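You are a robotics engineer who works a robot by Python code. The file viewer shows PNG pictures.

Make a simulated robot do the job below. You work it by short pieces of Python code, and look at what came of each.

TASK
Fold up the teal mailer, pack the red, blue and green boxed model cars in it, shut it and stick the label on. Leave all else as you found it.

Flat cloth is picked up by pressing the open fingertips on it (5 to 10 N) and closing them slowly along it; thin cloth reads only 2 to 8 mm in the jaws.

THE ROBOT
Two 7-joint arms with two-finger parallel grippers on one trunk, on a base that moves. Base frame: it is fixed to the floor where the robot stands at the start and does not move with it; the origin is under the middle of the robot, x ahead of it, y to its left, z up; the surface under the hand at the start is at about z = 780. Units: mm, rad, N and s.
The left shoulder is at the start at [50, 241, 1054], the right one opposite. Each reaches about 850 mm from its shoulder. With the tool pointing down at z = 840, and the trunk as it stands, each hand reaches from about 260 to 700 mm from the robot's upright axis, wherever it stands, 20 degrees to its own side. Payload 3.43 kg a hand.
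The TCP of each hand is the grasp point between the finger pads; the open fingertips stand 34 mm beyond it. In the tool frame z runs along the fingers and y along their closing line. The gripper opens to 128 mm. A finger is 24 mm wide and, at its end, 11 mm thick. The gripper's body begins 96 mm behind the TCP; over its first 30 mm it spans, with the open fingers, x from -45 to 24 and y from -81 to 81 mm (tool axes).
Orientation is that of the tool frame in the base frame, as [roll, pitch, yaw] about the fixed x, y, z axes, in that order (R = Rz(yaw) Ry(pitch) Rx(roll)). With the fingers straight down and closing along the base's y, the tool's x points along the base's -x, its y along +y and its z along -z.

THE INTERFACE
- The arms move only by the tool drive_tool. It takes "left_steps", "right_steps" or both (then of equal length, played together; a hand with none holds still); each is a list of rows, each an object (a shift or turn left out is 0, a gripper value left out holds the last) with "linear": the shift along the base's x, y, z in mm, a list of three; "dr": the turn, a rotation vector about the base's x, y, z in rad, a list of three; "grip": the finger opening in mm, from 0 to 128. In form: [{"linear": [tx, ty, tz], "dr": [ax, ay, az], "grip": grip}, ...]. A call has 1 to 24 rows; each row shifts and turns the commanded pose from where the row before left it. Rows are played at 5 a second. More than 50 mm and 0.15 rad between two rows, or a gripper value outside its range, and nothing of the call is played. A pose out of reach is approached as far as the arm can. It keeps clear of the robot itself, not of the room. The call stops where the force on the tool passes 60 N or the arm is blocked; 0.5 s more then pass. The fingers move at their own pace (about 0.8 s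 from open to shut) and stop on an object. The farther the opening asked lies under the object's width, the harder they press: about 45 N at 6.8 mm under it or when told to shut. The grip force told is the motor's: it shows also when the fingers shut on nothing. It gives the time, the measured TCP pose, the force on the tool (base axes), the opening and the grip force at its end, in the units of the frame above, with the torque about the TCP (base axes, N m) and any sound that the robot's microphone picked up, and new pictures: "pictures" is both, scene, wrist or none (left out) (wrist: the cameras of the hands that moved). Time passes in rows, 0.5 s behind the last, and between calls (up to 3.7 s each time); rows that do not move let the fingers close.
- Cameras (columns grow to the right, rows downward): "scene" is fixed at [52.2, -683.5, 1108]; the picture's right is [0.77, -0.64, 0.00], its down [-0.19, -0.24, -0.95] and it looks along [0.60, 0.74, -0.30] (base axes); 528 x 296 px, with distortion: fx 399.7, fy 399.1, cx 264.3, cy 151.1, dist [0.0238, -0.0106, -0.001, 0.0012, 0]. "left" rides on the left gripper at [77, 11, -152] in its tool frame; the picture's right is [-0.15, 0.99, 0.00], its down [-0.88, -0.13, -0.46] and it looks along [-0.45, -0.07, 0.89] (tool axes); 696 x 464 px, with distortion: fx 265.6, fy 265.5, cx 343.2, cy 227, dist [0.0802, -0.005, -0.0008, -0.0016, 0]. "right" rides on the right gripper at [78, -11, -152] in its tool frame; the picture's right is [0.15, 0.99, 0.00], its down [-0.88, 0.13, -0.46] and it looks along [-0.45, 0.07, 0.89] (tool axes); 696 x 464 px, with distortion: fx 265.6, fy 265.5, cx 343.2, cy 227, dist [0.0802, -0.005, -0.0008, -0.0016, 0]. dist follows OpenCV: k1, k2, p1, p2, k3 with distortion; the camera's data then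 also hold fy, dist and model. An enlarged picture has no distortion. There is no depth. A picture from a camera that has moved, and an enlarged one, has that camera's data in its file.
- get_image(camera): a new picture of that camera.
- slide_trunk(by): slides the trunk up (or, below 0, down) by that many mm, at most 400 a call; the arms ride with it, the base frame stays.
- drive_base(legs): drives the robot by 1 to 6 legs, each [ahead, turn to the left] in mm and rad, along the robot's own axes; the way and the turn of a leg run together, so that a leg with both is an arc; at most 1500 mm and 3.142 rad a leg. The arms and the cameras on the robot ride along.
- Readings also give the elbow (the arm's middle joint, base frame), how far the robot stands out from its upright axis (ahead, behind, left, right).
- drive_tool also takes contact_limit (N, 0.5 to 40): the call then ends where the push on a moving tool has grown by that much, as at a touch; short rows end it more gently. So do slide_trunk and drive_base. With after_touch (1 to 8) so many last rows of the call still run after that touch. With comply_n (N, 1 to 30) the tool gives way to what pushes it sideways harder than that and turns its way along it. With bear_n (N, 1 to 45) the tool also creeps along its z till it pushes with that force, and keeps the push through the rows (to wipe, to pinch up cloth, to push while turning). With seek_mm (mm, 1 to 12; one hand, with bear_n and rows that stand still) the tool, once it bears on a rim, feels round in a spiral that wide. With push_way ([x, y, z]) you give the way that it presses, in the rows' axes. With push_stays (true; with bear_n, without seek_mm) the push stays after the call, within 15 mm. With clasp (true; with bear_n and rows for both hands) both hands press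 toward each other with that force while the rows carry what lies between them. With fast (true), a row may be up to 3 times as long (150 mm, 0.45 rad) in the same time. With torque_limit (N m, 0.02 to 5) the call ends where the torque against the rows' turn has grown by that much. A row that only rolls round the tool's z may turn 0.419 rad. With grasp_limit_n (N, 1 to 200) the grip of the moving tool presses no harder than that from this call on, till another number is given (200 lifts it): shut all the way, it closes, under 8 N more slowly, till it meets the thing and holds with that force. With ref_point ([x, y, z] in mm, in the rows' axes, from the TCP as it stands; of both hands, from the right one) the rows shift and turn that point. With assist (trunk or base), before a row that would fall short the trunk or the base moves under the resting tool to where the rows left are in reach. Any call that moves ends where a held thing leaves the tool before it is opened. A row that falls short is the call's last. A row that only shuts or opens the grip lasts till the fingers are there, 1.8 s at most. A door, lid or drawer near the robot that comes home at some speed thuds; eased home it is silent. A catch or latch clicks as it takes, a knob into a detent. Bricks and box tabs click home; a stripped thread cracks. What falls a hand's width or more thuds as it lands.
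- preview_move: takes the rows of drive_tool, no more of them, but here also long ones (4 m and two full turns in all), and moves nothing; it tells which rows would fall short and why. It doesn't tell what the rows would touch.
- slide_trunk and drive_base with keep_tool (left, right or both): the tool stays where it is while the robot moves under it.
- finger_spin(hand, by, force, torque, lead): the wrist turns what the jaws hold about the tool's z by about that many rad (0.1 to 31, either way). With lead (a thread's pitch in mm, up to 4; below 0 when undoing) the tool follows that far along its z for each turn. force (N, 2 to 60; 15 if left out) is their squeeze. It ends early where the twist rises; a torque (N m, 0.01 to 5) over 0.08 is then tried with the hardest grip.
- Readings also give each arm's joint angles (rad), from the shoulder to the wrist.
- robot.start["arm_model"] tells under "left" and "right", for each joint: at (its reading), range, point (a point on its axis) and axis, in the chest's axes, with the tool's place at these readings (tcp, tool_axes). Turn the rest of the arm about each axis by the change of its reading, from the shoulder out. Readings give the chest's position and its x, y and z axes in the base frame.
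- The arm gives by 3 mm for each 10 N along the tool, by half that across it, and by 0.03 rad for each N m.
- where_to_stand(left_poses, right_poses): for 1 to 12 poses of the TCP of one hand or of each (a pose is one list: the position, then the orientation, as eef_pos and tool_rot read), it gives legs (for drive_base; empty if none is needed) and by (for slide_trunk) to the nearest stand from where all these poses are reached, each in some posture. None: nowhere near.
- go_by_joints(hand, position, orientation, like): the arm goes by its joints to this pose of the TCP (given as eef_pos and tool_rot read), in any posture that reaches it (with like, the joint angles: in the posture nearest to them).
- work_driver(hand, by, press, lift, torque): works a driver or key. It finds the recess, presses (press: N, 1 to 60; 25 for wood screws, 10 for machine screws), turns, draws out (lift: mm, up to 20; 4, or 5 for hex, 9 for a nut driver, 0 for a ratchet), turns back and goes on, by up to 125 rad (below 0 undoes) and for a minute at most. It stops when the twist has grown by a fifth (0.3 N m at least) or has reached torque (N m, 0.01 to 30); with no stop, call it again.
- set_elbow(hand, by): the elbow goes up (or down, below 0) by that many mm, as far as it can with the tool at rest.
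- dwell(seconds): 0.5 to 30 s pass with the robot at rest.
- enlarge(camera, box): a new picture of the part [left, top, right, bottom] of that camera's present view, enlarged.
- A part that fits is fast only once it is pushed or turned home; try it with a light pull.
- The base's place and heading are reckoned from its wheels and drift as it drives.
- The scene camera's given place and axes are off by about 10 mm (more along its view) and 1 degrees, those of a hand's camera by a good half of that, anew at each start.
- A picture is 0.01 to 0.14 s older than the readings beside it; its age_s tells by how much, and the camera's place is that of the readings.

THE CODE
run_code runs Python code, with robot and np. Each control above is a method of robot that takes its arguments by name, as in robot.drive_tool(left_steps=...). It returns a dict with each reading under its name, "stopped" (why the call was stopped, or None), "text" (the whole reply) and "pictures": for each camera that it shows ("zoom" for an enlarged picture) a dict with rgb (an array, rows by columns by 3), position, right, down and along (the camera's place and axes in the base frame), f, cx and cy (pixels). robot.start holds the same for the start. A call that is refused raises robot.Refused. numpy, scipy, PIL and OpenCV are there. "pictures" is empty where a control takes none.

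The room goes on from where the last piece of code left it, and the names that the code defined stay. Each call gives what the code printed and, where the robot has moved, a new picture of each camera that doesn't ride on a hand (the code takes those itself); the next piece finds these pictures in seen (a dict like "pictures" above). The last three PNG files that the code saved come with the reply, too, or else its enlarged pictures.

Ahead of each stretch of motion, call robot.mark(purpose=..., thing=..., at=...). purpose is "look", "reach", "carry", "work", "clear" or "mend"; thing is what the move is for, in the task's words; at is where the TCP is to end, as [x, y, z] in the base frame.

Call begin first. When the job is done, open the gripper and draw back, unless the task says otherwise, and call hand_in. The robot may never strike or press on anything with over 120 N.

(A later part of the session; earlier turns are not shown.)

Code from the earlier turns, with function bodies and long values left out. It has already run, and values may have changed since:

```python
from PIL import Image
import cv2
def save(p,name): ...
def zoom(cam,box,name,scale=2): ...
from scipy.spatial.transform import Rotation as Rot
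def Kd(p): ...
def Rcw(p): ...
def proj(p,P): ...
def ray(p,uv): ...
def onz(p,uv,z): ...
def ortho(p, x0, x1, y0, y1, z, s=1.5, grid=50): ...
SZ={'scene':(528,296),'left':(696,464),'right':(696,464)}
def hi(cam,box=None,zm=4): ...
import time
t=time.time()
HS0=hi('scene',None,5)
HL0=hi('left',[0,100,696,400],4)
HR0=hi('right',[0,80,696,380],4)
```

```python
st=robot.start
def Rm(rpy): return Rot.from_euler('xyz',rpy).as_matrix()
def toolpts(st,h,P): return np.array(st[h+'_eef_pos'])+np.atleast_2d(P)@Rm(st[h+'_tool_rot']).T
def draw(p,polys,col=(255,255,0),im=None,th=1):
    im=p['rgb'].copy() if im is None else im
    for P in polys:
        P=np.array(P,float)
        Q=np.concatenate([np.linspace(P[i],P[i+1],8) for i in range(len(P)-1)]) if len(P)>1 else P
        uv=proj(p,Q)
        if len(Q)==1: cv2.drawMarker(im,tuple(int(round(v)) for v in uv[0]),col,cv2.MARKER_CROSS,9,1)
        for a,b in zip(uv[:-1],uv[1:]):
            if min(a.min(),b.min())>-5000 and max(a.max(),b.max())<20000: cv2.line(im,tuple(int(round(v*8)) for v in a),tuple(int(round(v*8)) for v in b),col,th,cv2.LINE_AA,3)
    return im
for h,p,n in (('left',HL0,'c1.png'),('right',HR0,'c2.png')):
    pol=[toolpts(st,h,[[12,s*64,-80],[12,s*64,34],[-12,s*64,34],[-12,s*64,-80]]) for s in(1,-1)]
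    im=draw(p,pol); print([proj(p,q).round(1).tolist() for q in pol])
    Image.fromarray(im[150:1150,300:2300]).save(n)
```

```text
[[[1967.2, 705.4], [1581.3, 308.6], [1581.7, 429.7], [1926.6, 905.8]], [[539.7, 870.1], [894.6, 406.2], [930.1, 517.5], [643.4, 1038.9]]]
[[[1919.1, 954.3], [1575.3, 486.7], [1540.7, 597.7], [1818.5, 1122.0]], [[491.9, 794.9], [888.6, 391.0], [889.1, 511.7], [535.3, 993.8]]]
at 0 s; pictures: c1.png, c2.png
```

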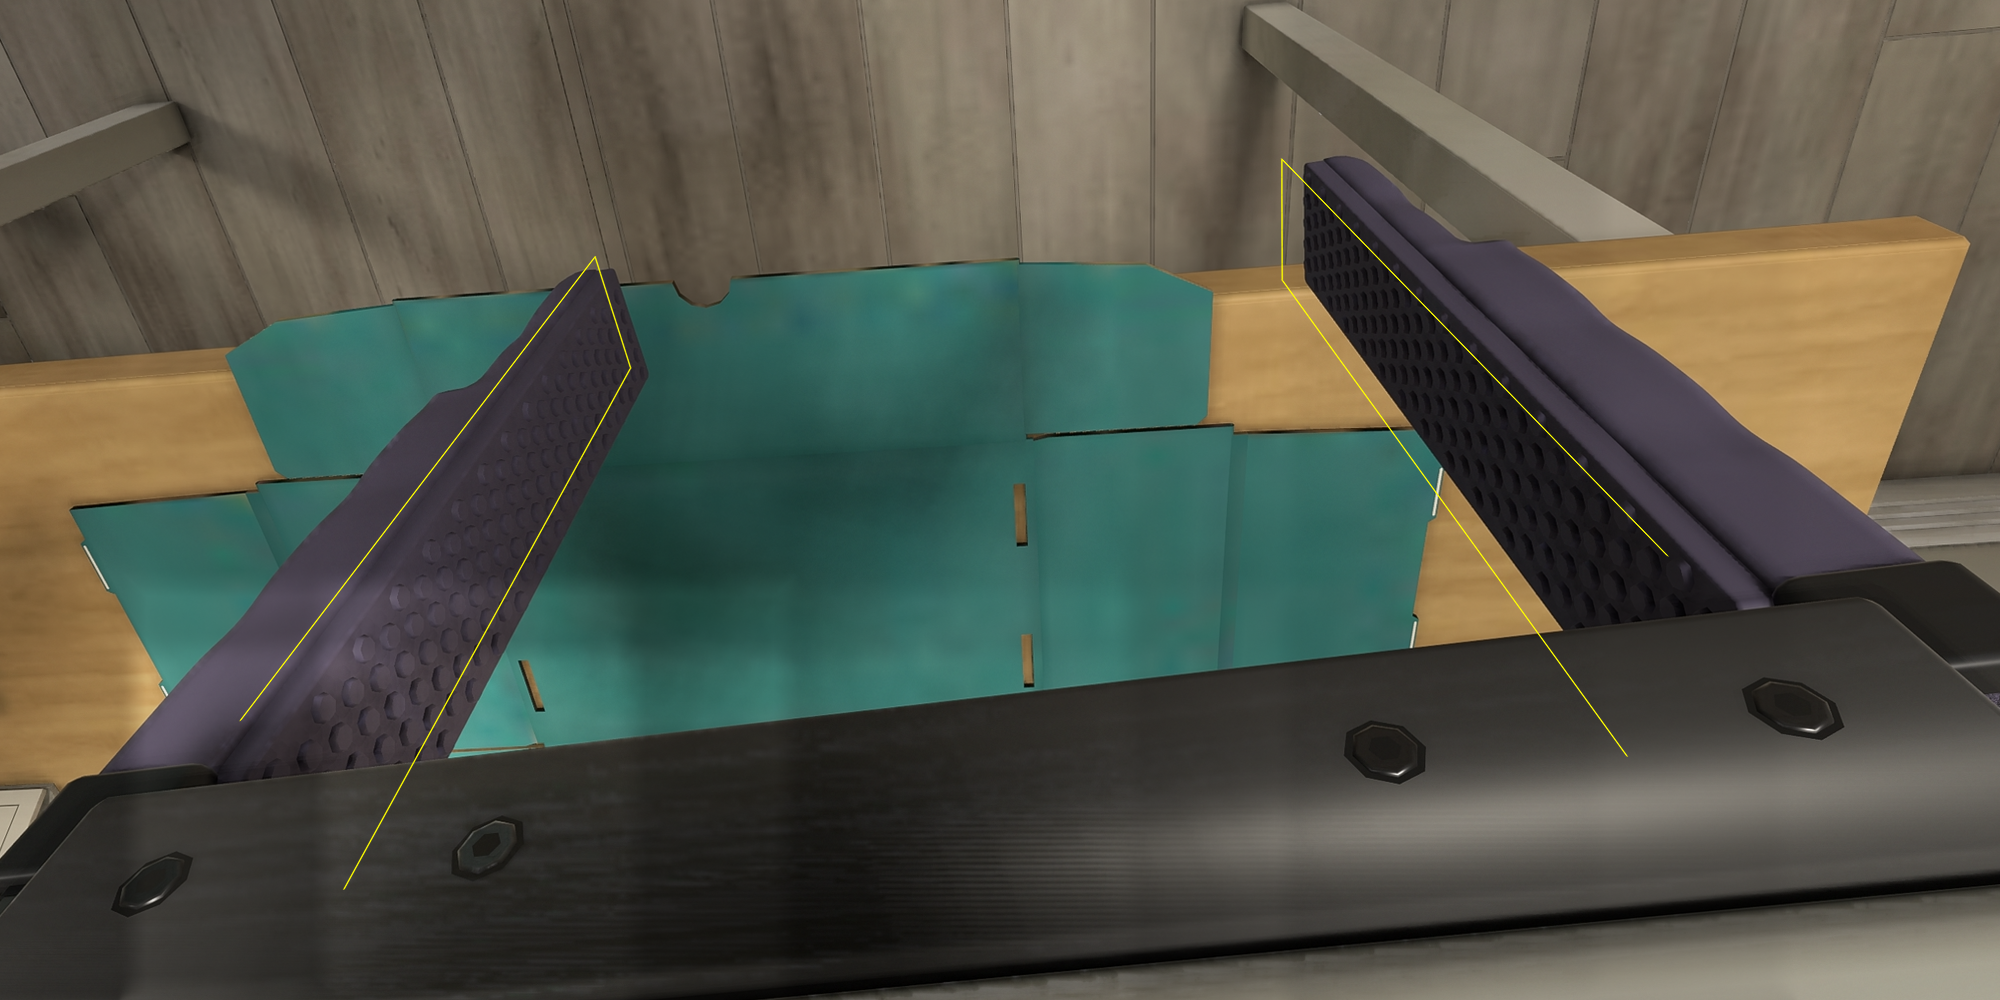

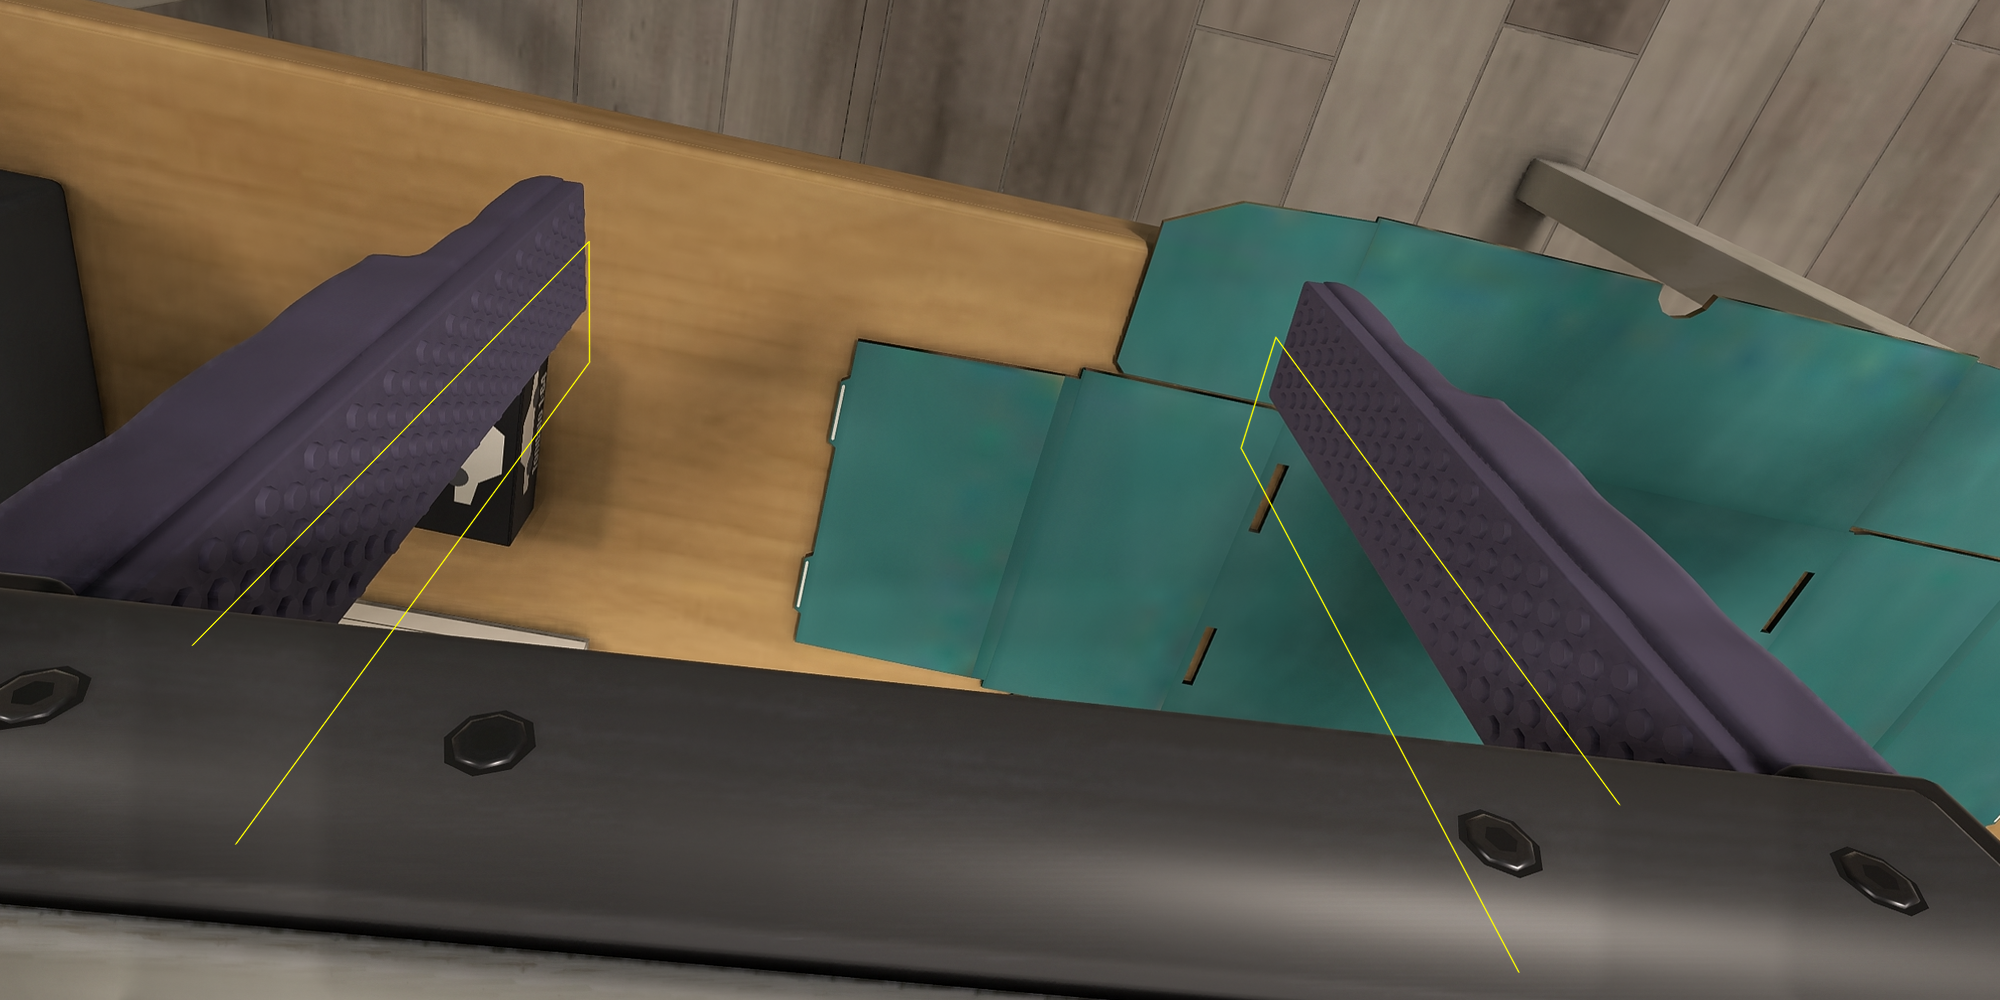

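```python
def crop(p,box,name,s=2,grid=0,im=None):
    im=(p['rgb'] if im is None else im)
    x0,y0,x1,y1=box
    c=cv2.resize(im[y0:y1,x0:x1],None,fx=s,fy=s,interpolation=cv2.INTER_CUBIC)
    Image.fromarray(c).save(name)
crop(HS0,[480,480,1480,900],'c1.png',2)
crop(HS0,[560,200,960,600],'c2.png',2)
```

```text
at 0 s; pictures: c1.png, c2.png
```

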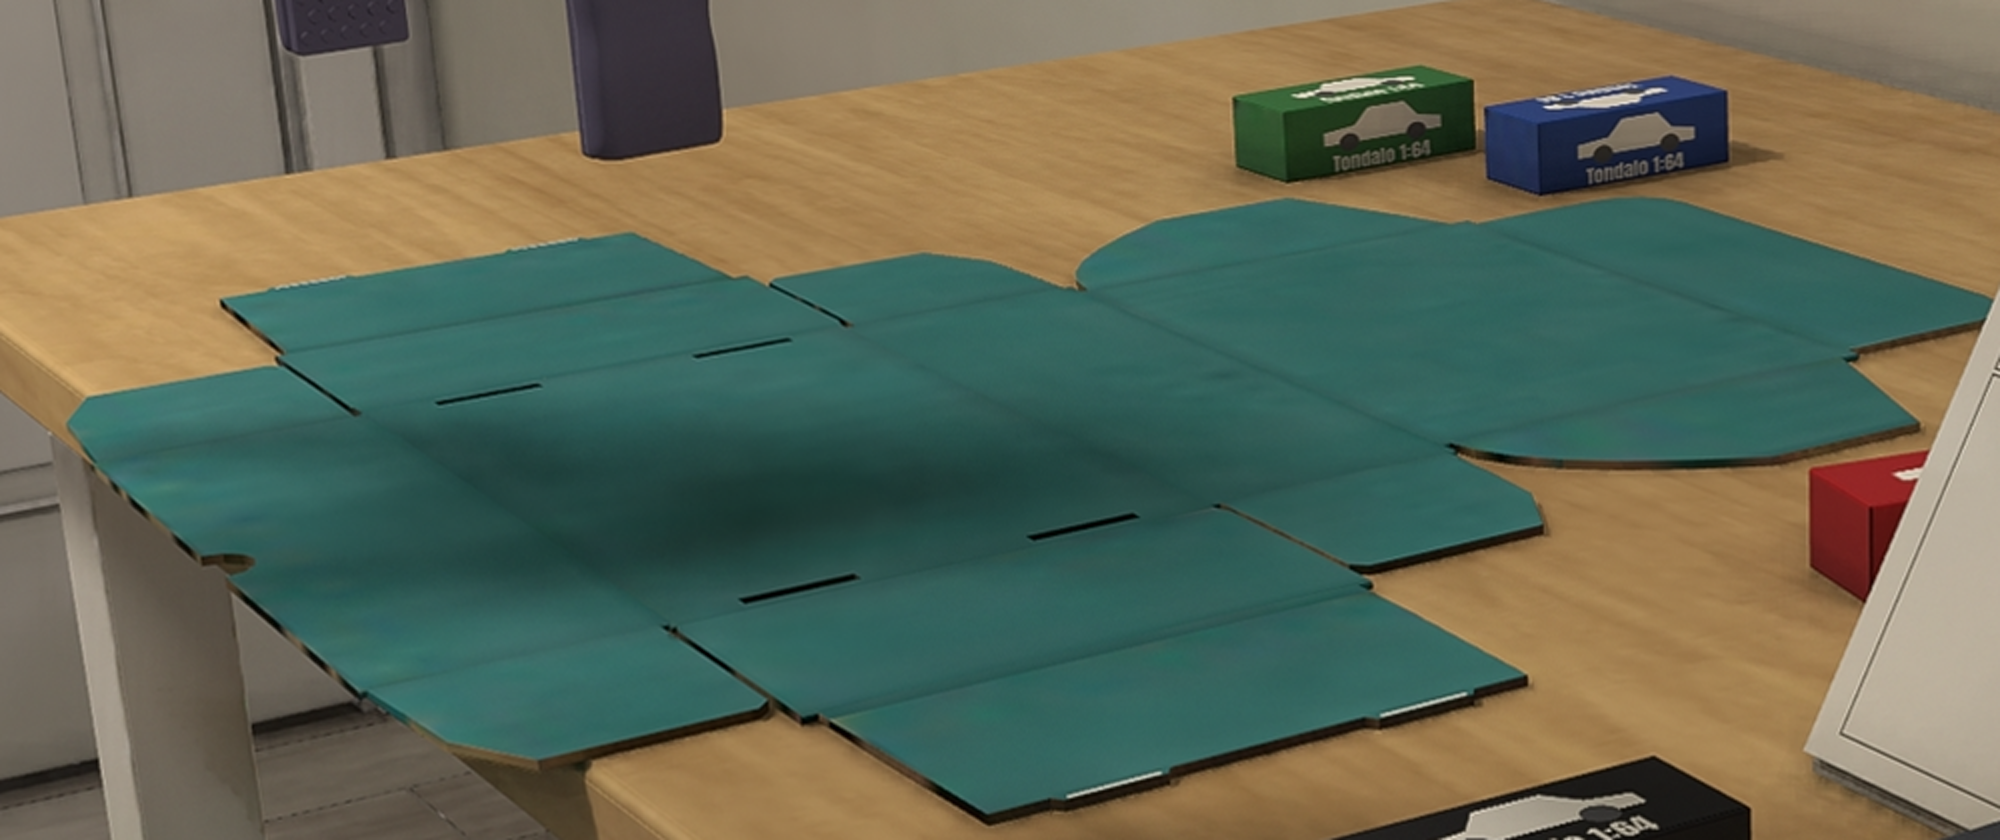

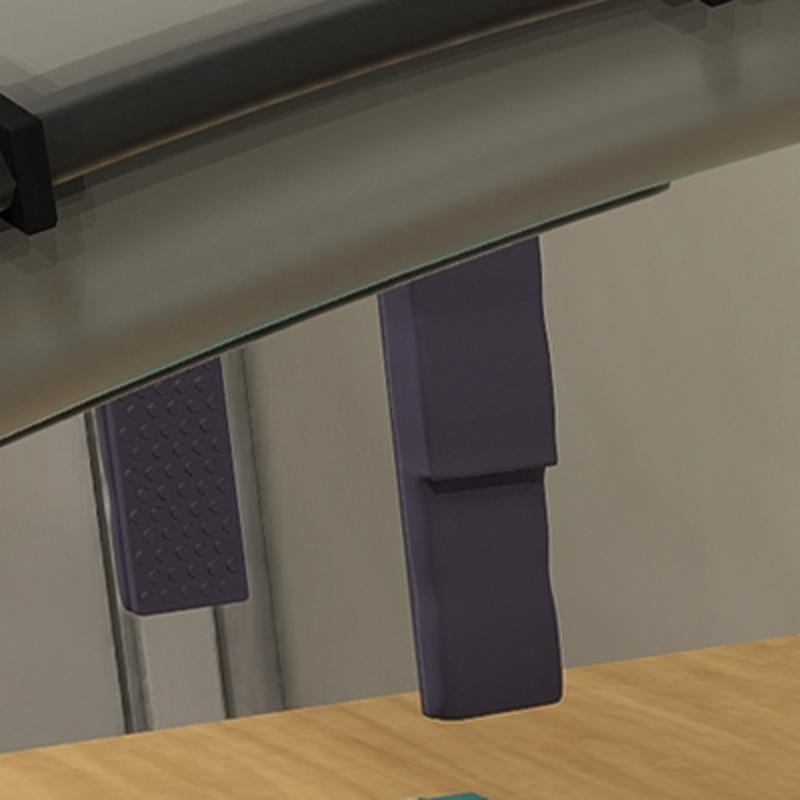

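```python
from scipy.optimize import least_squares
def cam_in_tool(p,st,h):
    R=Rm(st[h+'_tool_rot']); t=np.array(st[h+'_eef_pos'])
    return R.T@(p['position']-t), Rcw(p)@R   # pos in tool, rows = cam axes in tool
NOM={'left':cam_in_tool(HL0,st,'left'),'right':cam_in_tool(HR0,st,'right')}
print(NOM)
def corr(p,c):
    # c: 3 shift (cam axes), 3 rotvec (cam axes)
    q=dict(p); R=Rcw(p); q['position']=p['position']+R.T@c[:3]
    R2=Rot.from_rotvec(c[3:]).as_matrix()@R; q['right'],q['down'],q['along']=R2
    return q
oL={'FW-':(395,302),'FW+':(1019,262),'FEa-':(227,356),'FEb-':(272,323),'FEa+':(1212,292),'FEb+':(1150,265),'So-':(257,484),'Si-':(71,510),'So+':(1233,426),
    's1+':(1019.5,484),'s2+':(1022,546),'*s2+':(1027,634),'*s1+':(1029,687),'*s2-':(524,660),'*s1-':(540,711)}
oR={'FW-':(1379,221),'FEa-':(1164,223),'FEb-':(1244,204),'So-':(1083,371),'Si-':(859,343),'*Si-':(797,641),'s1-':(1283,465),'s2-':(1255,532),'*s2-':(1211,628),'*s1-':(1188,684),'s1+':(1808,573),'s2+':(1766,632),'FW+':(1975,358)}
oS={'FW-':(364,692),'FEa-':(539,760),'FEb-':(453,743),'So-':(803,716),'Si-':(989,813),'*Si-':(1528,676),'*So-':(1372,581),'s1-':(741,602),'s2-':(857,577),'*s2-':(1031,539),'*s1-':(1137,516),
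    's1+':(437,404),'s2+':(540,385),'*s2+':(694,356),'*s1+':(790,339),'Si+':(220,298),'*Si+':(632,233),'So+':(275,357),'*So+':(748,277),'FEa+':(88,398),'FEb+':(67,425),
    '*FEa-':(1543,526),'*FEb-':(1528,489),'LF-':(1857,354),'LF+':(1468,222),'Wa-':(1918,425),'Wa+':(1290,198),'Wb-':(1750,458),'Wb+':(1160,221),'LH-':(1451,446),'LH+':(1075,288),'B-':(668,627),'B+':(357,414),'*B-':(1216,506),'*B+':(848,325)}
names={'FW':(-157,117),'FEa':(-140,189),'FEb':(-153,166),'So':(-80,198),'Si':(-74,280),'s1':(-56,113),'s2':(-24,113),'LF':(315,113),'Wa':(285,183),'Wb':(240,183),'LH':(158,115),'B':(-80,117)}
nk=list(names)
def Rz(a): return Rot.from_euler('z',a).as_matrix()
def bpt(key,dims,pose):
    s=-1 if key[0]=='*' else 1; k=key.lstrip('*'); sv=1 if k[-1]=='+' else -1; u,v=dims[nk.index(k[:-1])]
    return np.array([pose[0],pose[1],pose[3]])+Rz(pose[2])@np.array([s*u,sv*v,0])
fL=[((12,1),(1305,165)),((-12,1),(1305,284)),((12,-1),(614,269)),((-12,-1),(648,376))]
fR=[((12,-1),(582,184)),((-12,-1),(586,309)),((12,1),(1305,282)),((-12,1),(1269,394))]
eL=[(1,(1563,630)),(-1,(449,757))]; eR=[(-1,(338,622)),(1,(1483,744))]
sL=[(152,884),(488,848),(1385,752),(1793,708)]; sR=[(35,697),(490,743),(1500,843),(1879,881)]
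off=np.array([300,150])
def res(x):
    cL,cR,cS=x[:6],x[6:12],x[12:18]; pose=x[18:22]; fw,fz,fy=x[22:25]; sc=x[25:29]; dims=x[29:].reshape(-1,2)
    pL,pR,pS=corr(HL0,cL),corr(HR0,cR),corr(HS0,cS); r=[]
    for p,o in((pL,oL),(pR,oR)):
        for k,uv in o.items(): r+=list((proj(p,bpt(k,dims,pose))[0]-np.array(uv)-off)/1.5)
    for k,uv in oS.items(): r+=list((proj(pS,bpt(k,dims,pose))[0]-np.array(uv)/2-480)/1.2)
    for h,p,F,E,S in(('left',pL,fL,eL,sL),('right',pR,fR,eR,sR)):
        for (a,b),uv in F: r+=list((proj(p,toolpts(st,h,[a/12*fw,b*fy,fz]))[0]-np.array(uv)-off)/2)
        for b,uv in E:
            q=proj(p,toolpts(st,h,[[-fw,b*fy,fz],[-fw,b*fy,-60]])); d=q[1]-q[0]; d/=np.linalg.norm(d); e=np.array(uv)+off-q[0]; r.append((d[0]*e[1]-d[1]*e[0])/2)
        for y,uv in zip((-sc[2],-sc[3],sc[3],sc[2]),S): r+=list((proj(p,toolpts(st,h,[sc[0],y,sc[1]]))[0]-np.array(uv)-off)/2)
    for a,uv in((1,(135,613)),(-1,(249,600))): r+=list((proj(pS,toolpts(st,'right',[a*fw,fy,fz]))[0]-np.array(uv)/2-[560,200])/2.5)
    r+=list(cL[:3]/4)+list(cL[3:]/0.008)+list(cR[:3]/4)+list(cR[3:]/0.008)+list(cS[:3]/10)+list(cS[3:]/0.015)
    r+=[(pose[3]-783)/4,(fw-12)/0.5,(fz-34)/0.7,(fy-64)/0.5,(sc[0]-24)/3]
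    return np.array(r)
x0=np.r_[np.zeros(18),549,335,-0.07,783,12,34,64,24,-105,70,40,np.array(list(names.values())).ravel()]
sol=least_squares(res,x0,loss='soft_l1',x_scale='jac'); x=sol.x
np.set_printoptions(precision=3,suppress=True,linewidth=160)
print(np.sqrt(np.mean(res(x)**2)),np.abs(res(x)).max()); print(x[:6],x[6:12],x[12:18],x[18:22],x[22:29],sep='\n'); print(dict(zip(nk,x[29:].reshape(-1,2).round(1).tolist())))
C=np.linalg.inv(sol.jac.T@sol.jac); print(np.sqrt(np.diag(C))[:29])
CAL={'left':x[:6].copy(),'right':x[6:12].copy(),'scene':x[12:18].copy()}; POSE0=x[18:22].copy()
pS=corr(HS0,CAL['scene'])
o=ortho(pS,380,1080,-100,800,POSE0[3],1.6); Image.fromarray(o).save('c1.png')
```

```text
{'left': (array([  77.06628837,   11.25828939, -152.17256033]), array([[-0.1470882 ,  0.98912137, -0.00199621],
       [-0.88072157, -0.13188657, -0.45490158],
       [-0.45021614, -0.06515255,  0.89053948]])), 'right': (array([  78.35371793,   -9.44348469, -151.8728596 ]), array([[ 1.45540620e-01,  9.89352220e-01, -3.36288575e-04],
       [-8.81260078e-01,  1.29485006e-01, -4.54548465e-01],
       [-4.49664989e-01,  6.64516230e-02,  8.90721943e-01]]))}
code10:39: RuntimeWarning: invalid value encountered in divide
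  q=proj(p,toolpts(st,h,[[-fw,b*fy,fz],[-fw,b*fy,-60]])); d=q[1]-q[0]; d/=np.linalg.norm(d); e=np.array(uv)+off-q[0]; r.append((d[0]*e[1]-d[1]*e[0])/2)
0.6149534398741069 2.6606249334523113
[-1.191 -1.882 -0.806  0.003  0.012 -0.007]
[-2.422  6.204  7.088  0.016  0.    -0.006]
[-5.546 -4.798  1.96   0.013 -0.005 -0.022]
[549.807 322.532  -0.083 780.607]
[  11.716   33.904   64.687   23.869 -105.255   52.566   28.838]
{'FW': [-155.0, 117.8], 'FEa': [-137.9, 189.7], 'FEb': [-150.2, 166.1], 'So': [-78.2, 200.6], 'Si': [-70.8, 283.6], 's1': [-56.4, 114.3], 's2': [-24.8, 114.4], 'LF': [306.5, 109.8], 'Wa': [275.1, 178.7], 'Wb': [219.4, 173.0], 'LH': [156.8, 114.7], 'B': [-78.5, 119.7]}
[0.279 0.557 1.382 0.002 0.002 0.001 0.277 0.564 1.35  0.002 0.002 0.001 1.628 1.284 3.208 0.001 0.002 0.001 0.997 0.428 0.001 1.175 0.157 0.693 0.418 0.812
 1.353 0.754 0.42 ]
at 0 s; pictures: c1.png
```

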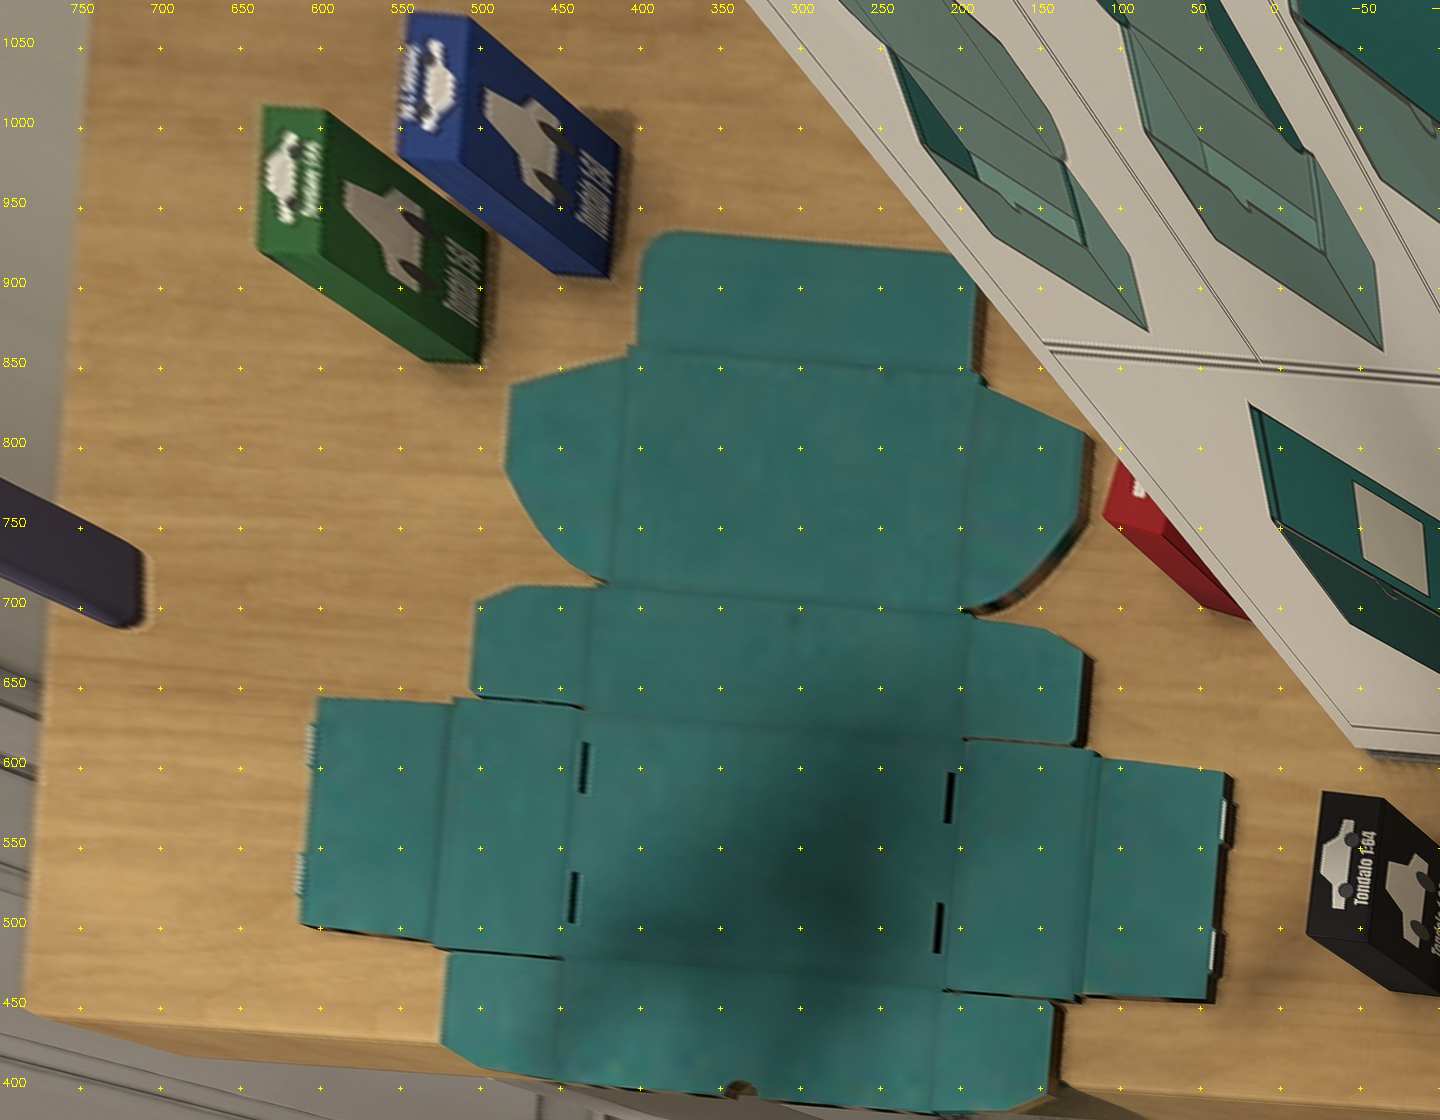

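```python
k=HS0['rgb'].shape[1]/1320
def sp(u,v): return [u*k,v*HS0['rgb'].shape[0]/740]
for uv in [(119,590),(105,500),(60,400),(90,330)]:
    v=ray(pS,[sp(*uv)])[0]; o=pS['position']; t=-(o[:2]@v[:2])/(v[:2]@v[:2]); q=o+t*v; print('trunk',q,np.hypot(*q[:2]))
ZT=779
for n,uv in dict(cardL=(697,433),cardR=(1150,645),cardBack=(1306,552),tableFL=(213,298),tableBL=(625,239),disp1=(680,570),disp2=(806,646),disp3=(929,592),blk1=(593,498),blk2=(683,477),blk3=(571,479)).items(): print(n,onz(pS,[sp(*uv)],ZT)[0])
def s2(u,v): return [u/2+480,v/2+480]
for n,uv in dict(g1=(1237,168),g2=(1287,183),g3=(1474,163),b1=(1487,179),b2=(1538,195),b3=(1728,162),r1=(1811,570),r2=(1868,600)).items(): print(n,onz(pS,[s2(*uv)],ZT)[0])
def tri(obs):
    A=np.zeros((3,3));b=np.zeros(3)
    for p,uv in obs:
        v=ray(p,[uv])[0]; M=np.eye(3)-np.outer(v,v); A+=M;b+=M@p['position']
    return np.linalg.solve(A,b)
pL=corr(HL0,CAL['left']); pR=corr(HR0,CAL['right'])
print('leg foot',onz(pL,[[1245+300,50+150]],0),onz(pR,[[1517+300,198+150]],0), onz(pL,[[190+300,143+150]],0))
# card top-left corner: lies over the line through cardL along table u
v=ray(pS,[sp(829,120)])[0]; cl=onz(pS,[sp(697,433)],ZT)[0]; cr=onz(pS,[sp(1150,645)],ZT)[0]; n=(cl-cr)/np.linalg.norm(cl-cr)
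print('card top',pS['position']+v*((cl-pS['position'])@n)/(v@n))
AM=st['arm_model']
def fk(h,q,full=False):
    m=AM[h]; R=np.eye(3); t=np.zeros(3); pts=[];axs=[]
    for i in range(7):
        a=np.array(m['axis'][i]); a=a/np.linalg.norm(a); p=np.array(m['point'][i])
        pts.append(R@p+t); axs.append(R@a)
        Ri=Rot.from_rotvec(a*(q[i]-m['at'][i])).as_matrix()
        t=R@(p-Ri@p)+t; R=R@Ri
    P=R@np.array(m['tcp'])+t; RT=R@np.array(m['tool_axes']).T
    return (P,RT,np.array(pts),np.array(axs)) if full else (P,RT)
print(fk('left',st['left_joint angles']),fk('right',st['right_joint angles']))
```

```text
trunk [144.489 -20.786 787.48 ] 145.97621324319786
trunk [147.25  -21.837 850.109] 148.86083833221676
trunk [135.931 -17.7   917.603] 137.0787387674588
trunk [157.471 -25.972 958.222] 159.59820168928667
cardL [608.429 -52.698 779.   ]
cardR [ 577.708 -472.884  779.   ]
cardBack [ 761.97  -490.402  779.   ]
tableFL [453.941 800.949 779.   ]
tableBL [1144.813  735.666  779.   ]
disp1 [ 435.262 -228.365  779.   ]
disp2 [ 431.225 -343.445  779.   ]
disp3 [ 533.315 -354.368  779.   ]
blk1 [458.857 -99.429 779.   ]
blk2 [ 535.892 -116.522  779.   ]
blk3 [466.991 -58.625 779.   ]
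g1 [856.529 537.302 779.   ]
g2 [855.875 504.144 779.   ]
g3 [924.278 481.478 779.   ]
b1 [911.881 457.535 779.   ]
b2 [909.635 424.761 779.   ]
b3 [992.238 416.214 779.   ]
r1 [702.171  49.092 779.   ]
r2 [696.927  21.843 779.   ]
leg foot [[532.032 723.04    0.   ]] [[532.098 721.161   0.   ]] [[ 453.847 -431.518    0.   ]]
card top [ 759.816  -63.766 1043.468]
(array([331.138, 441.363, -60.946]), array([[-1.   , -0.001,  0.003],
       [-0.001,  1.   ,  0.   ],
       [-0.003,  0.   , -1.   ]])) (array([367.365,  63.915, -66.722]), array([[-1.   ,  0.001, -0.   ],
       [ 0.001,  1.   , -0.   ],
       [ 0.   , -0.   , -1.   ]]))
at 0 s; pictures: none, as the robot has not moved
```

```python
ST=dict(st)
def upd(r):
    for k_,v_ in r.items():
        if k_ not in('pictures',): ST[k_]=v_
    return r
def brief(r):
    print('t',r.get('time'),'stopped',r.get('stopped'))
    for h in('left','right'):
        if h+'_eef_pos' in r: print(h,r[h+'_eef_pos'],r[h+'_tool_rot'],'F',r[h+'_ft_force'],'M',r[h+'_moment'],'op',r[h+'_opening'],r[h+'_grasp_force'])
robot.mark(purpose='reach',thing='teal mailer',at=[330,400,990])
r=upd(robot.drive_base(legs=[[0,-1.469],[-373,0]])); print(r['text'])
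HL1=hi('left',[0,100,696,400],3)
Image.fromarray(HL1['rgb']).save('c1.png')
```

```text
time: 6.2
left_eef_pos: [436.2, 77.1, 992.0]
left_tool_rot: [-3.14, 0.002, 1.652]
left_ft_force: [0.3, -0.1, -0.4]
left_moment: [0.03, 0.04, 0.06]
left_opening: 127.8
left_grasp_force: 0.0
left_joint angles: [0.192, 1.991, 0.082, 1.902, 2.058, -1.688, 0.339]
left_elbow: [495.4, 369.8, 1181.7]
right_eef_pos: [64.8, 12.8, 986.6]
right_tool_rot: [-3.141, 0.0, 1.65]
right_ft_force: [0.1, 0.4, -0.5]
right_moment: [-0.02, 0.01, -0.02]
right_opening: 127.9
right_grasp_force: 0.1
right_joint angles: [1.744, -0.023, -1.211, 1.51, -1.408, 1.932, -1.548]
right_elbow: [-218.2, 2.0, 1113.4]
trunk travel left (down, up): [-225.0, 176.0]
robot x, y, heading: [-29.5, 371.4, -1.491]
stands out: [419.0, 280.0, 592.0, 297.0]
chest position: [-29.5, 373.3, 1053.1]
chest axes: [[0.0789, -0.9969, 0.0002], [0.9969, 0.0789, 0.0], [0.0, 0.0002, 1.0]]
at 6 s; pictures: scene, c1.png
```

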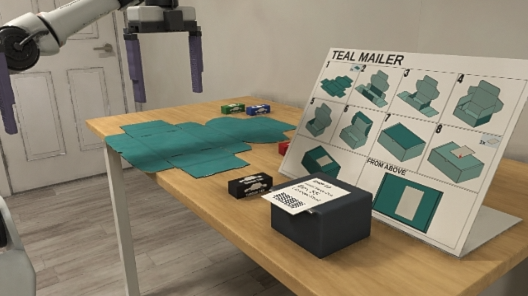

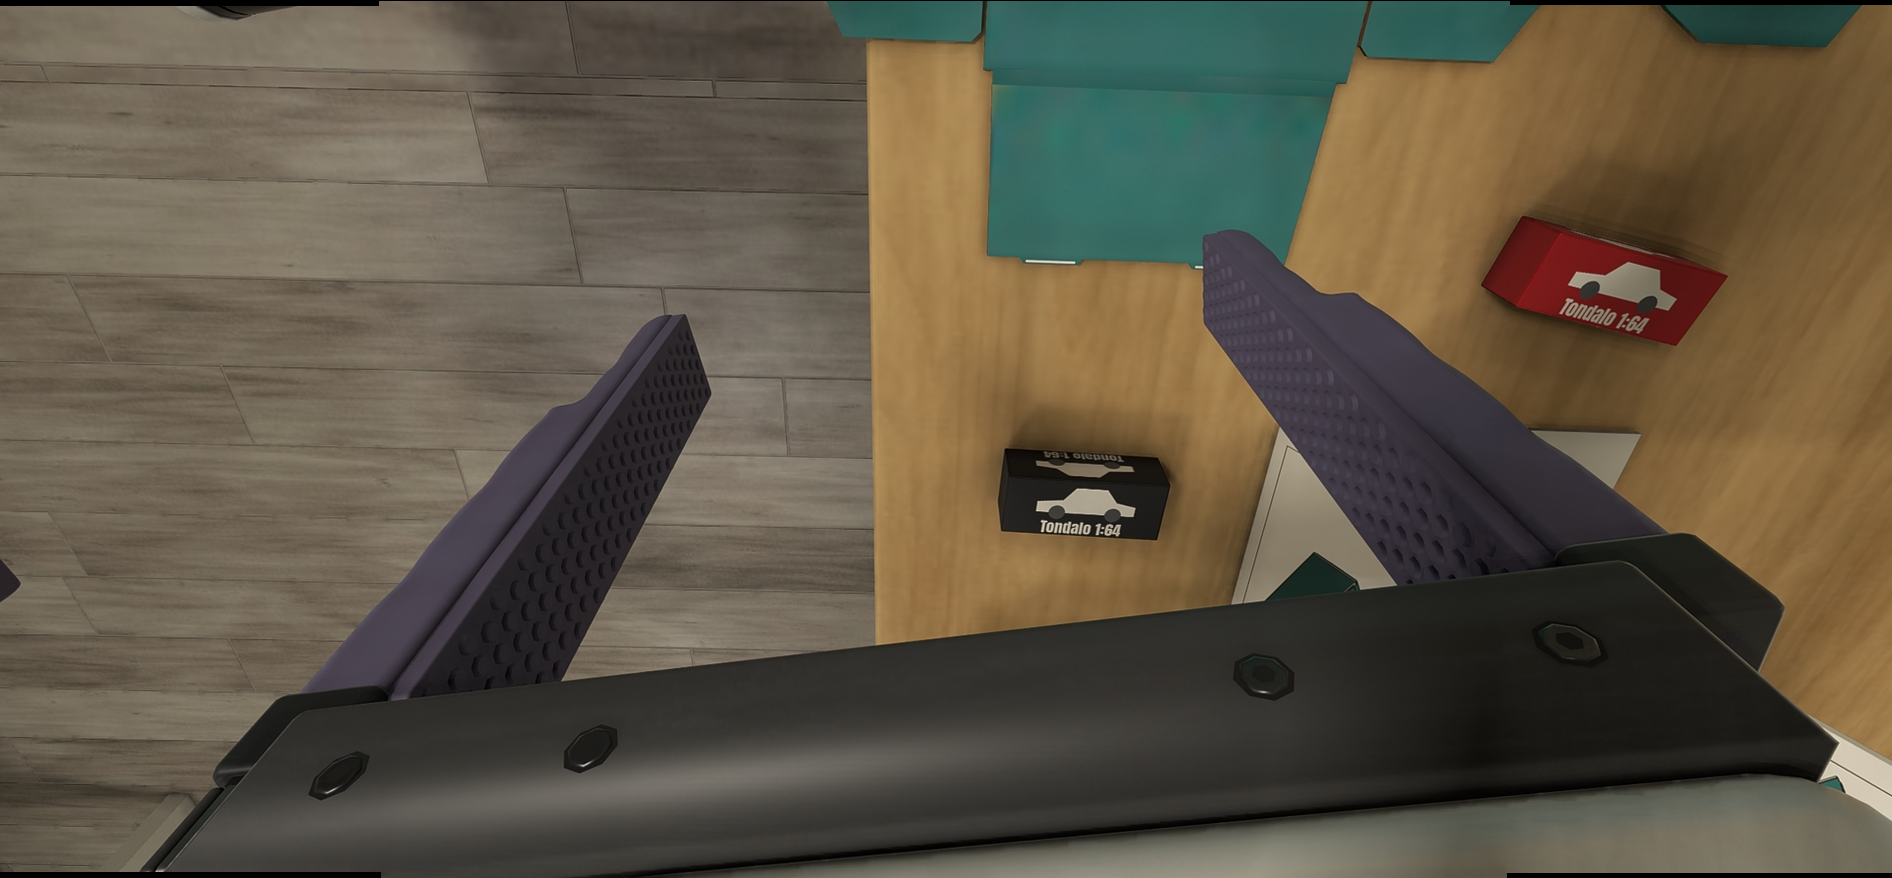

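```python
p=corr(HL1,CAL['left'])
print('red top',onz(p,[[1561,226],[1727,277],[1676,346],[1518,309]],779+33)); print('red bot',onz(p,[[1523,216],[1482,286]],779))
print('blank',onz(p,[[987,255],[984,69],[1347,83]],781), [bpt(k_,x[29:].reshape(-1,2),POSE0) for k_ in('Si-','So-','*So-')])
print('table edge',onz(p,[[868,60],[876,640]],779))
h1=hi('scene',[90,0,230,130],5); Image.fromarray(h1['rgb']).save('c1.png')
r=upd(robot.drive_base(legs=[[0,1.491-0.083]])); print(r['text'])
HL2=hi('left',[0,150,696,400],3); HR2=hi('right',[0,150,696,400],3)
Image.fromarray(ortho(corr(HL2,CAL['left']),360,640,20,650,POSE0[3],2.2)).save('c2.png')
Image.fromarray(ortho(corr(HR2,CAL['right']),360,640,20,650,POSE0[3],2.2)).save('c3.png')
```

```text
red top [[698.47   37.656 812.   ]
 [777.036   8.71  812.   ]
 [766.515 -24.078 812.   ]
 [690.139  -0.068 812.   ]]
red bot [[705.025  31.988 779.   ]
 [694.314  -2.062 779.   ]]
blank [[455.007  32.296 781.   ]
 [457.52  115.837 781.   ]
 [613.228  98.177 781.   ]] [array([455.865,  45.691, 780.607]), array([455.346, 129.07 , 780.607]), array([611.208, 116.182, 780.607])]
table edge [[ 408.019  123.071  779.   ]
 [ 374.362 -214.921  779.   ]]
time: 10.1
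left_eef_pos: [332.8, 790.2, 991.5]
left_tool_rot: [3.14, 0.001, 3.072]
left_ft_force: [-0.5, 0.3, -0.8]
left_moment: [-0.02, 0.02, -0.01]
left_opening: 127.8
left_grasp_force: 0.0
left_joint angles: [0.194, 1.991, 0.08, 1.902, 2.058, -1.688, 0.339]
left_elbow: [54.6, 890.0, 1183.5]
right_eef_pos: [341.5, 411.5, 986.9]
right_tool_rot: [3.141, 0.0, 3.067]
right_ft_force: [0.2, 1.4, 0.3]
right_moment: [0.01, -0.02, 0.0]
right_opening: 127.9
right_grasp_force: 0.0
right_joint angles: [1.744, -0.023, -1.211, 1.506, -1.408, 1.932, -1.55]
right_elbow: [307.2, 133.6, 1113.0]
trunk travel left (down, up): [-225.0, 176.0]
robot x, y, heading: [-33.4, 375.8, -0.07]
stands out: [420.0, 280.0, 592.0, 297.0]
chest position: [-29.4, 373.2, 1053.0]
chest axes: [[0.9974, -0.0724, -0.0001], [0.0724, 0.9974, 0.0001], [0.0001, -0.0001, 1.0]]
at 10 s; pictures: scene, c1.png, c2.png, c3.png
```

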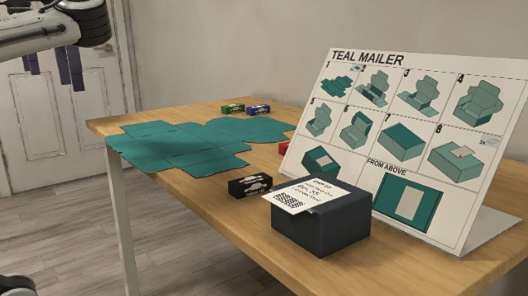

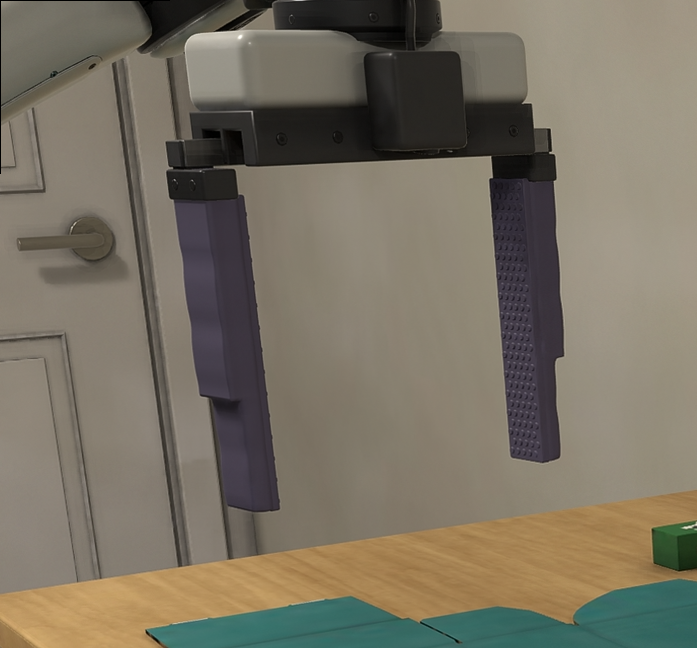

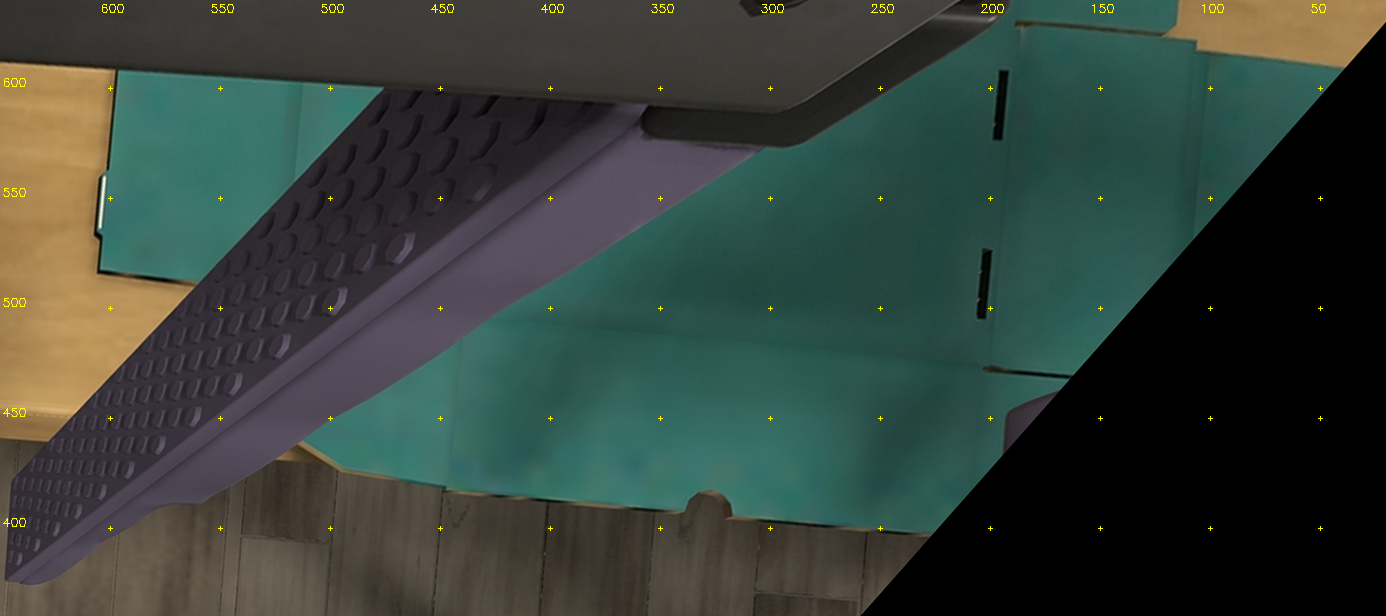

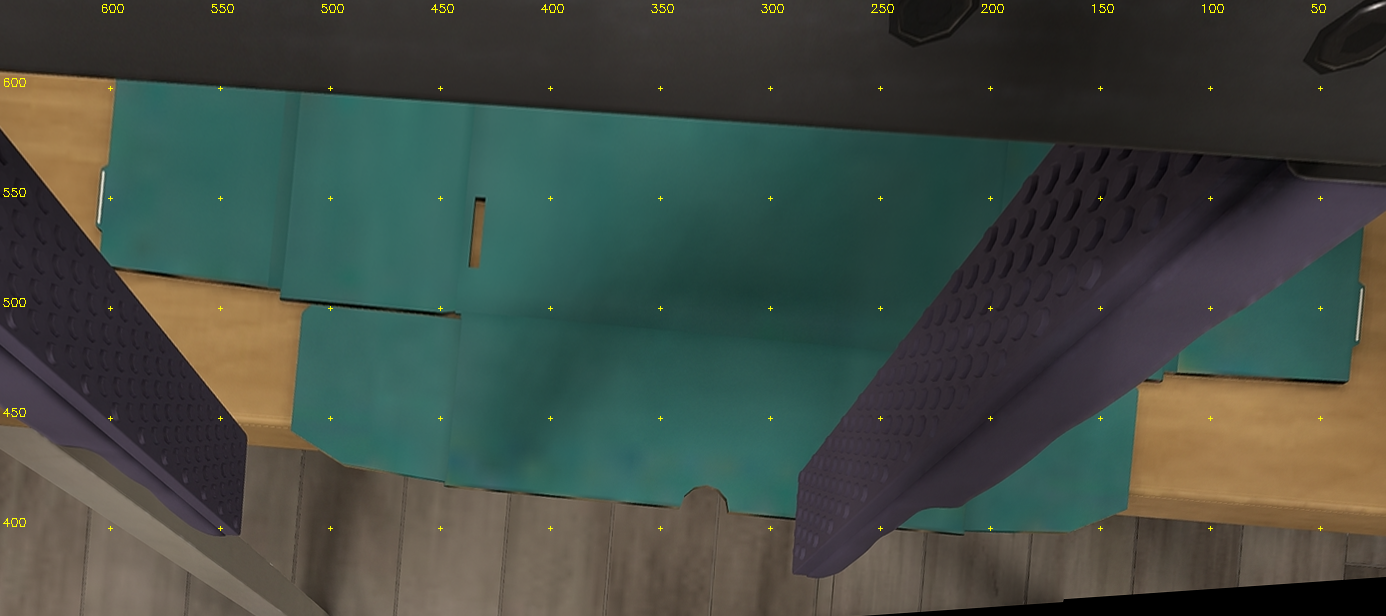

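```python
DIM=x[29:].reshape(-1,2).copy(); ZB=POSE0[3]
def fitpose(ob,p0):
    s=least_squares(lambda q:np.concatenate([(bpt(k_,DIM,[*q,ZB])[:2]-np.array(P[:2])) for k_,P in ob]),p0); return s.x,s.fun.reshape(-1,2)
o2w=lambda c,r_:(640-r_/2.2,650-c/2.2)
obR=[(k_,o2w(*c)) for k_,c in {'FW+':(444,484),'FW-':(963,532),'FEa+':(292,430),'FEa-':(1127,510),'So+':(281,298),'Si-':(1348,380),'s1+':(474,267),'s2+':(481,198)}.items()]
obL=[(k_,o2w(*c)) for k_,c in {'FW+':(445,489),'Si+':(98,270),'s1-':(981,318),'s2-':(986,250),'*s2-':(998,139),'*s1-':(1003,70),'*So-':(1196,41)}.items()]
for ob in(obR,obL,obR+obL):
    q,e=fitpose(ob,POSE0[:3]); print(q,np.abs(e).max())
BOX=dict(o=np.array([q[0],q[1],779.0]),yaw=q[2])
def W(p): return BOX['o']+np.asarray(p,float)@Rz(BOX['yaw']).T
def Lc(p): return (np.asarray(p,float)-BOX['o'])@Rz(BOX['yaw'])
print('table edge local',Lc([[*o2w(1300,514),779],[*o2w(260,424),779]]), 'robot',Lc(ST['chest position']))
def rx(a): return Rot.from_euler('x',a,degrees=True).as_matrix()
def ry(a): return Rot.from_euler('y',a,degrees=True).as_matrix()
def rz(a): return Rot.from_euler('z',a,degrees=True).as_matrix()
A0=dict(F=0,B=0,lid=0,tuck=0,FEl=0,FEr=0,BEl=0,BEr=0,Wl=0,Wr=0,Sl=0,Sr=0,Tl=0,Tr=0,Il=0,Ir=0)
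HZ=1.5
def panels(A):
    a=dict(A0); a.update(A); out={}
    def T(par,p,R):
        p=np.array(p,float); Rp,tp=par; return (Rp@R,Rp@(p-R@p)+tp)
    def put(n,Tm,pl):
        P=np.array([[u,v,HZ] for u,v in pl+[pl[0]]],float); out[n]=P@Tm[0].T+Tm[1]
    I=(np.eye(3),np.zeros(3))
    put('base',I,[(-78,-120),(78,-120),(78,120),(-78,120)])
    TF=T(I,[-78,0,HZ],ry(a['F'])); put('F',TF,[(-78,-118),(-155,-118),(-155,118),(-78,118)])
    TB=T(I,[78,0,HZ],ry(-a['B'])); put('B',TB,[(78,-118),(156.5,-118),(156.5,118),(78,118)])
    TL=T(TB,[156.5,0,HZ],ry(-a['lid'])); put('lid',TL,[(156.5,-110),(307,-110),(307,110),(156.5,110)])
    TT=T(TL,[307,0,HZ],ry(-a['tuck'])); put('tuck',TT,[(307,-106),(360,-106),(378,-88),(378,88),(360,106),(307,106)])
    for s,c in((1,'l'),(-1,'r')):
        m=lambda pl:[(u,s*v) for u,v in pl]
        put('FE'+c,T(TF,[0,s*118,HZ],rx(s*a['FE'+c])),m([(-81,118),(-81,187),(-84,190),(-138,190),(-150,166),(-153,118)]))
        put('BE'+c,T(TB,[0,s*118,HZ],rx(s*a['BE'+c])),m([(81,118),(81,187),(84,190),(138,190),(150,166),(153,118)]))
        put('W'+c,T(TL,[0,s*110,HZ],rx(s*a['W'+c])),m([(158,110),(165,128),(180,148),(200,165),(222,177),(275,178),(300,110)]))
        TS=T(I,[0,s*121,HZ],rx(s*a['S'+c])); put('S'+c,TS,m([(-78,121),(-78,200),(78,200),(78,121)]))
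        T2=T(TS,[0,s*200,HZ],rx(s*a['T'+c])); put('T'+c,T2,m([(-75,200),(-75,207),(75,207),(75,200)]))
        T3=T(T2,[0,s*207,HZ],rx(s*a['I'+c])); put('I'+c,T3,m([(-75,207),(-71,283.5),(71,283.5),(75,207)]))
    return out
# tool orientation from its axes in the box frame
def ori(back,xhint):
    z=-np.array(back,float); z/=np.linalg.norm(z); xx=np.array(xhint,float); xx=xx-z*(xx@z); xx/=np.linalg.norm(xx)
    return np.c_[xx,np.cross(z,xx),z]
RDOWN=ori([0,0,1],[-1,0,0])
def ik(h,P,R,q0,it=100):
    m=AM[h]; lo,hi_=np.array(m['range']).T; q=np.array(q0,float)
    for _ in range(it):
        p,Rt,pts,axs=fk(h,q,True); e=np.r_[(P-p)/300,Rot.from_matrix(R@Rt.T).as_rotvec()]
        if np.abs(e).max()<1e-3: break
        J=np.r_[np.cross(axs,p-pts).T/300,axs.T]
        w=np.ones(7)
        for _2 in range(3):
            Jw=J*w; dq=w*(Jw.T@np.linalg.solve(Jw@Jw.T+1e-3*np.eye(6),e))
            bad=((q+dq>hi_-.03)&(dq>0))|((q+dq<lo+.03)&(dq<0))
            if not (bad&(w>0.01)).any(): break
            w[bad]=0.001
        q=np.clip(q+dq*min(1,0.3/np.abs(dq).max()),lo+.02,hi_-.02)
    return q,np.abs(e).max()
def cur(h):
    return Lc(ST[h+'_eef_pos']), Rz(BOX['yaw']).T@Rm(ST[h+'_tool_rot'])
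print(cur('left'),cur('right'))
```

```text
[563.773 314.949  -0.094] 1.8939670000884234
[561.991 313.974  -0.093] 2.500249773175483
[562.957 314.422  -0.095] 2.0326286244535368
table edge local [[-131.784 -268.976    0.   ]
 [-135.695  205.502    0.   ]] robot [-595.26     2.583  274.   ]
(array([-274.054,  451.92 ,  212.5  ]), array([[-1.   , -0.025,  0.001],
       [-0.025,  1.   ,  0.002],
       [-0.001,  0.002, -1.   ]])) (array([-229.634,   75.734,  207.9  ]), array([[-1.   , -0.02 , -0.   ],
       [-0.02 ,  1.   ,  0.001],
       [ 0.   ,  0.001, -1.   ]]))
at 10 s; pictures: none, as the robot has not moved
```

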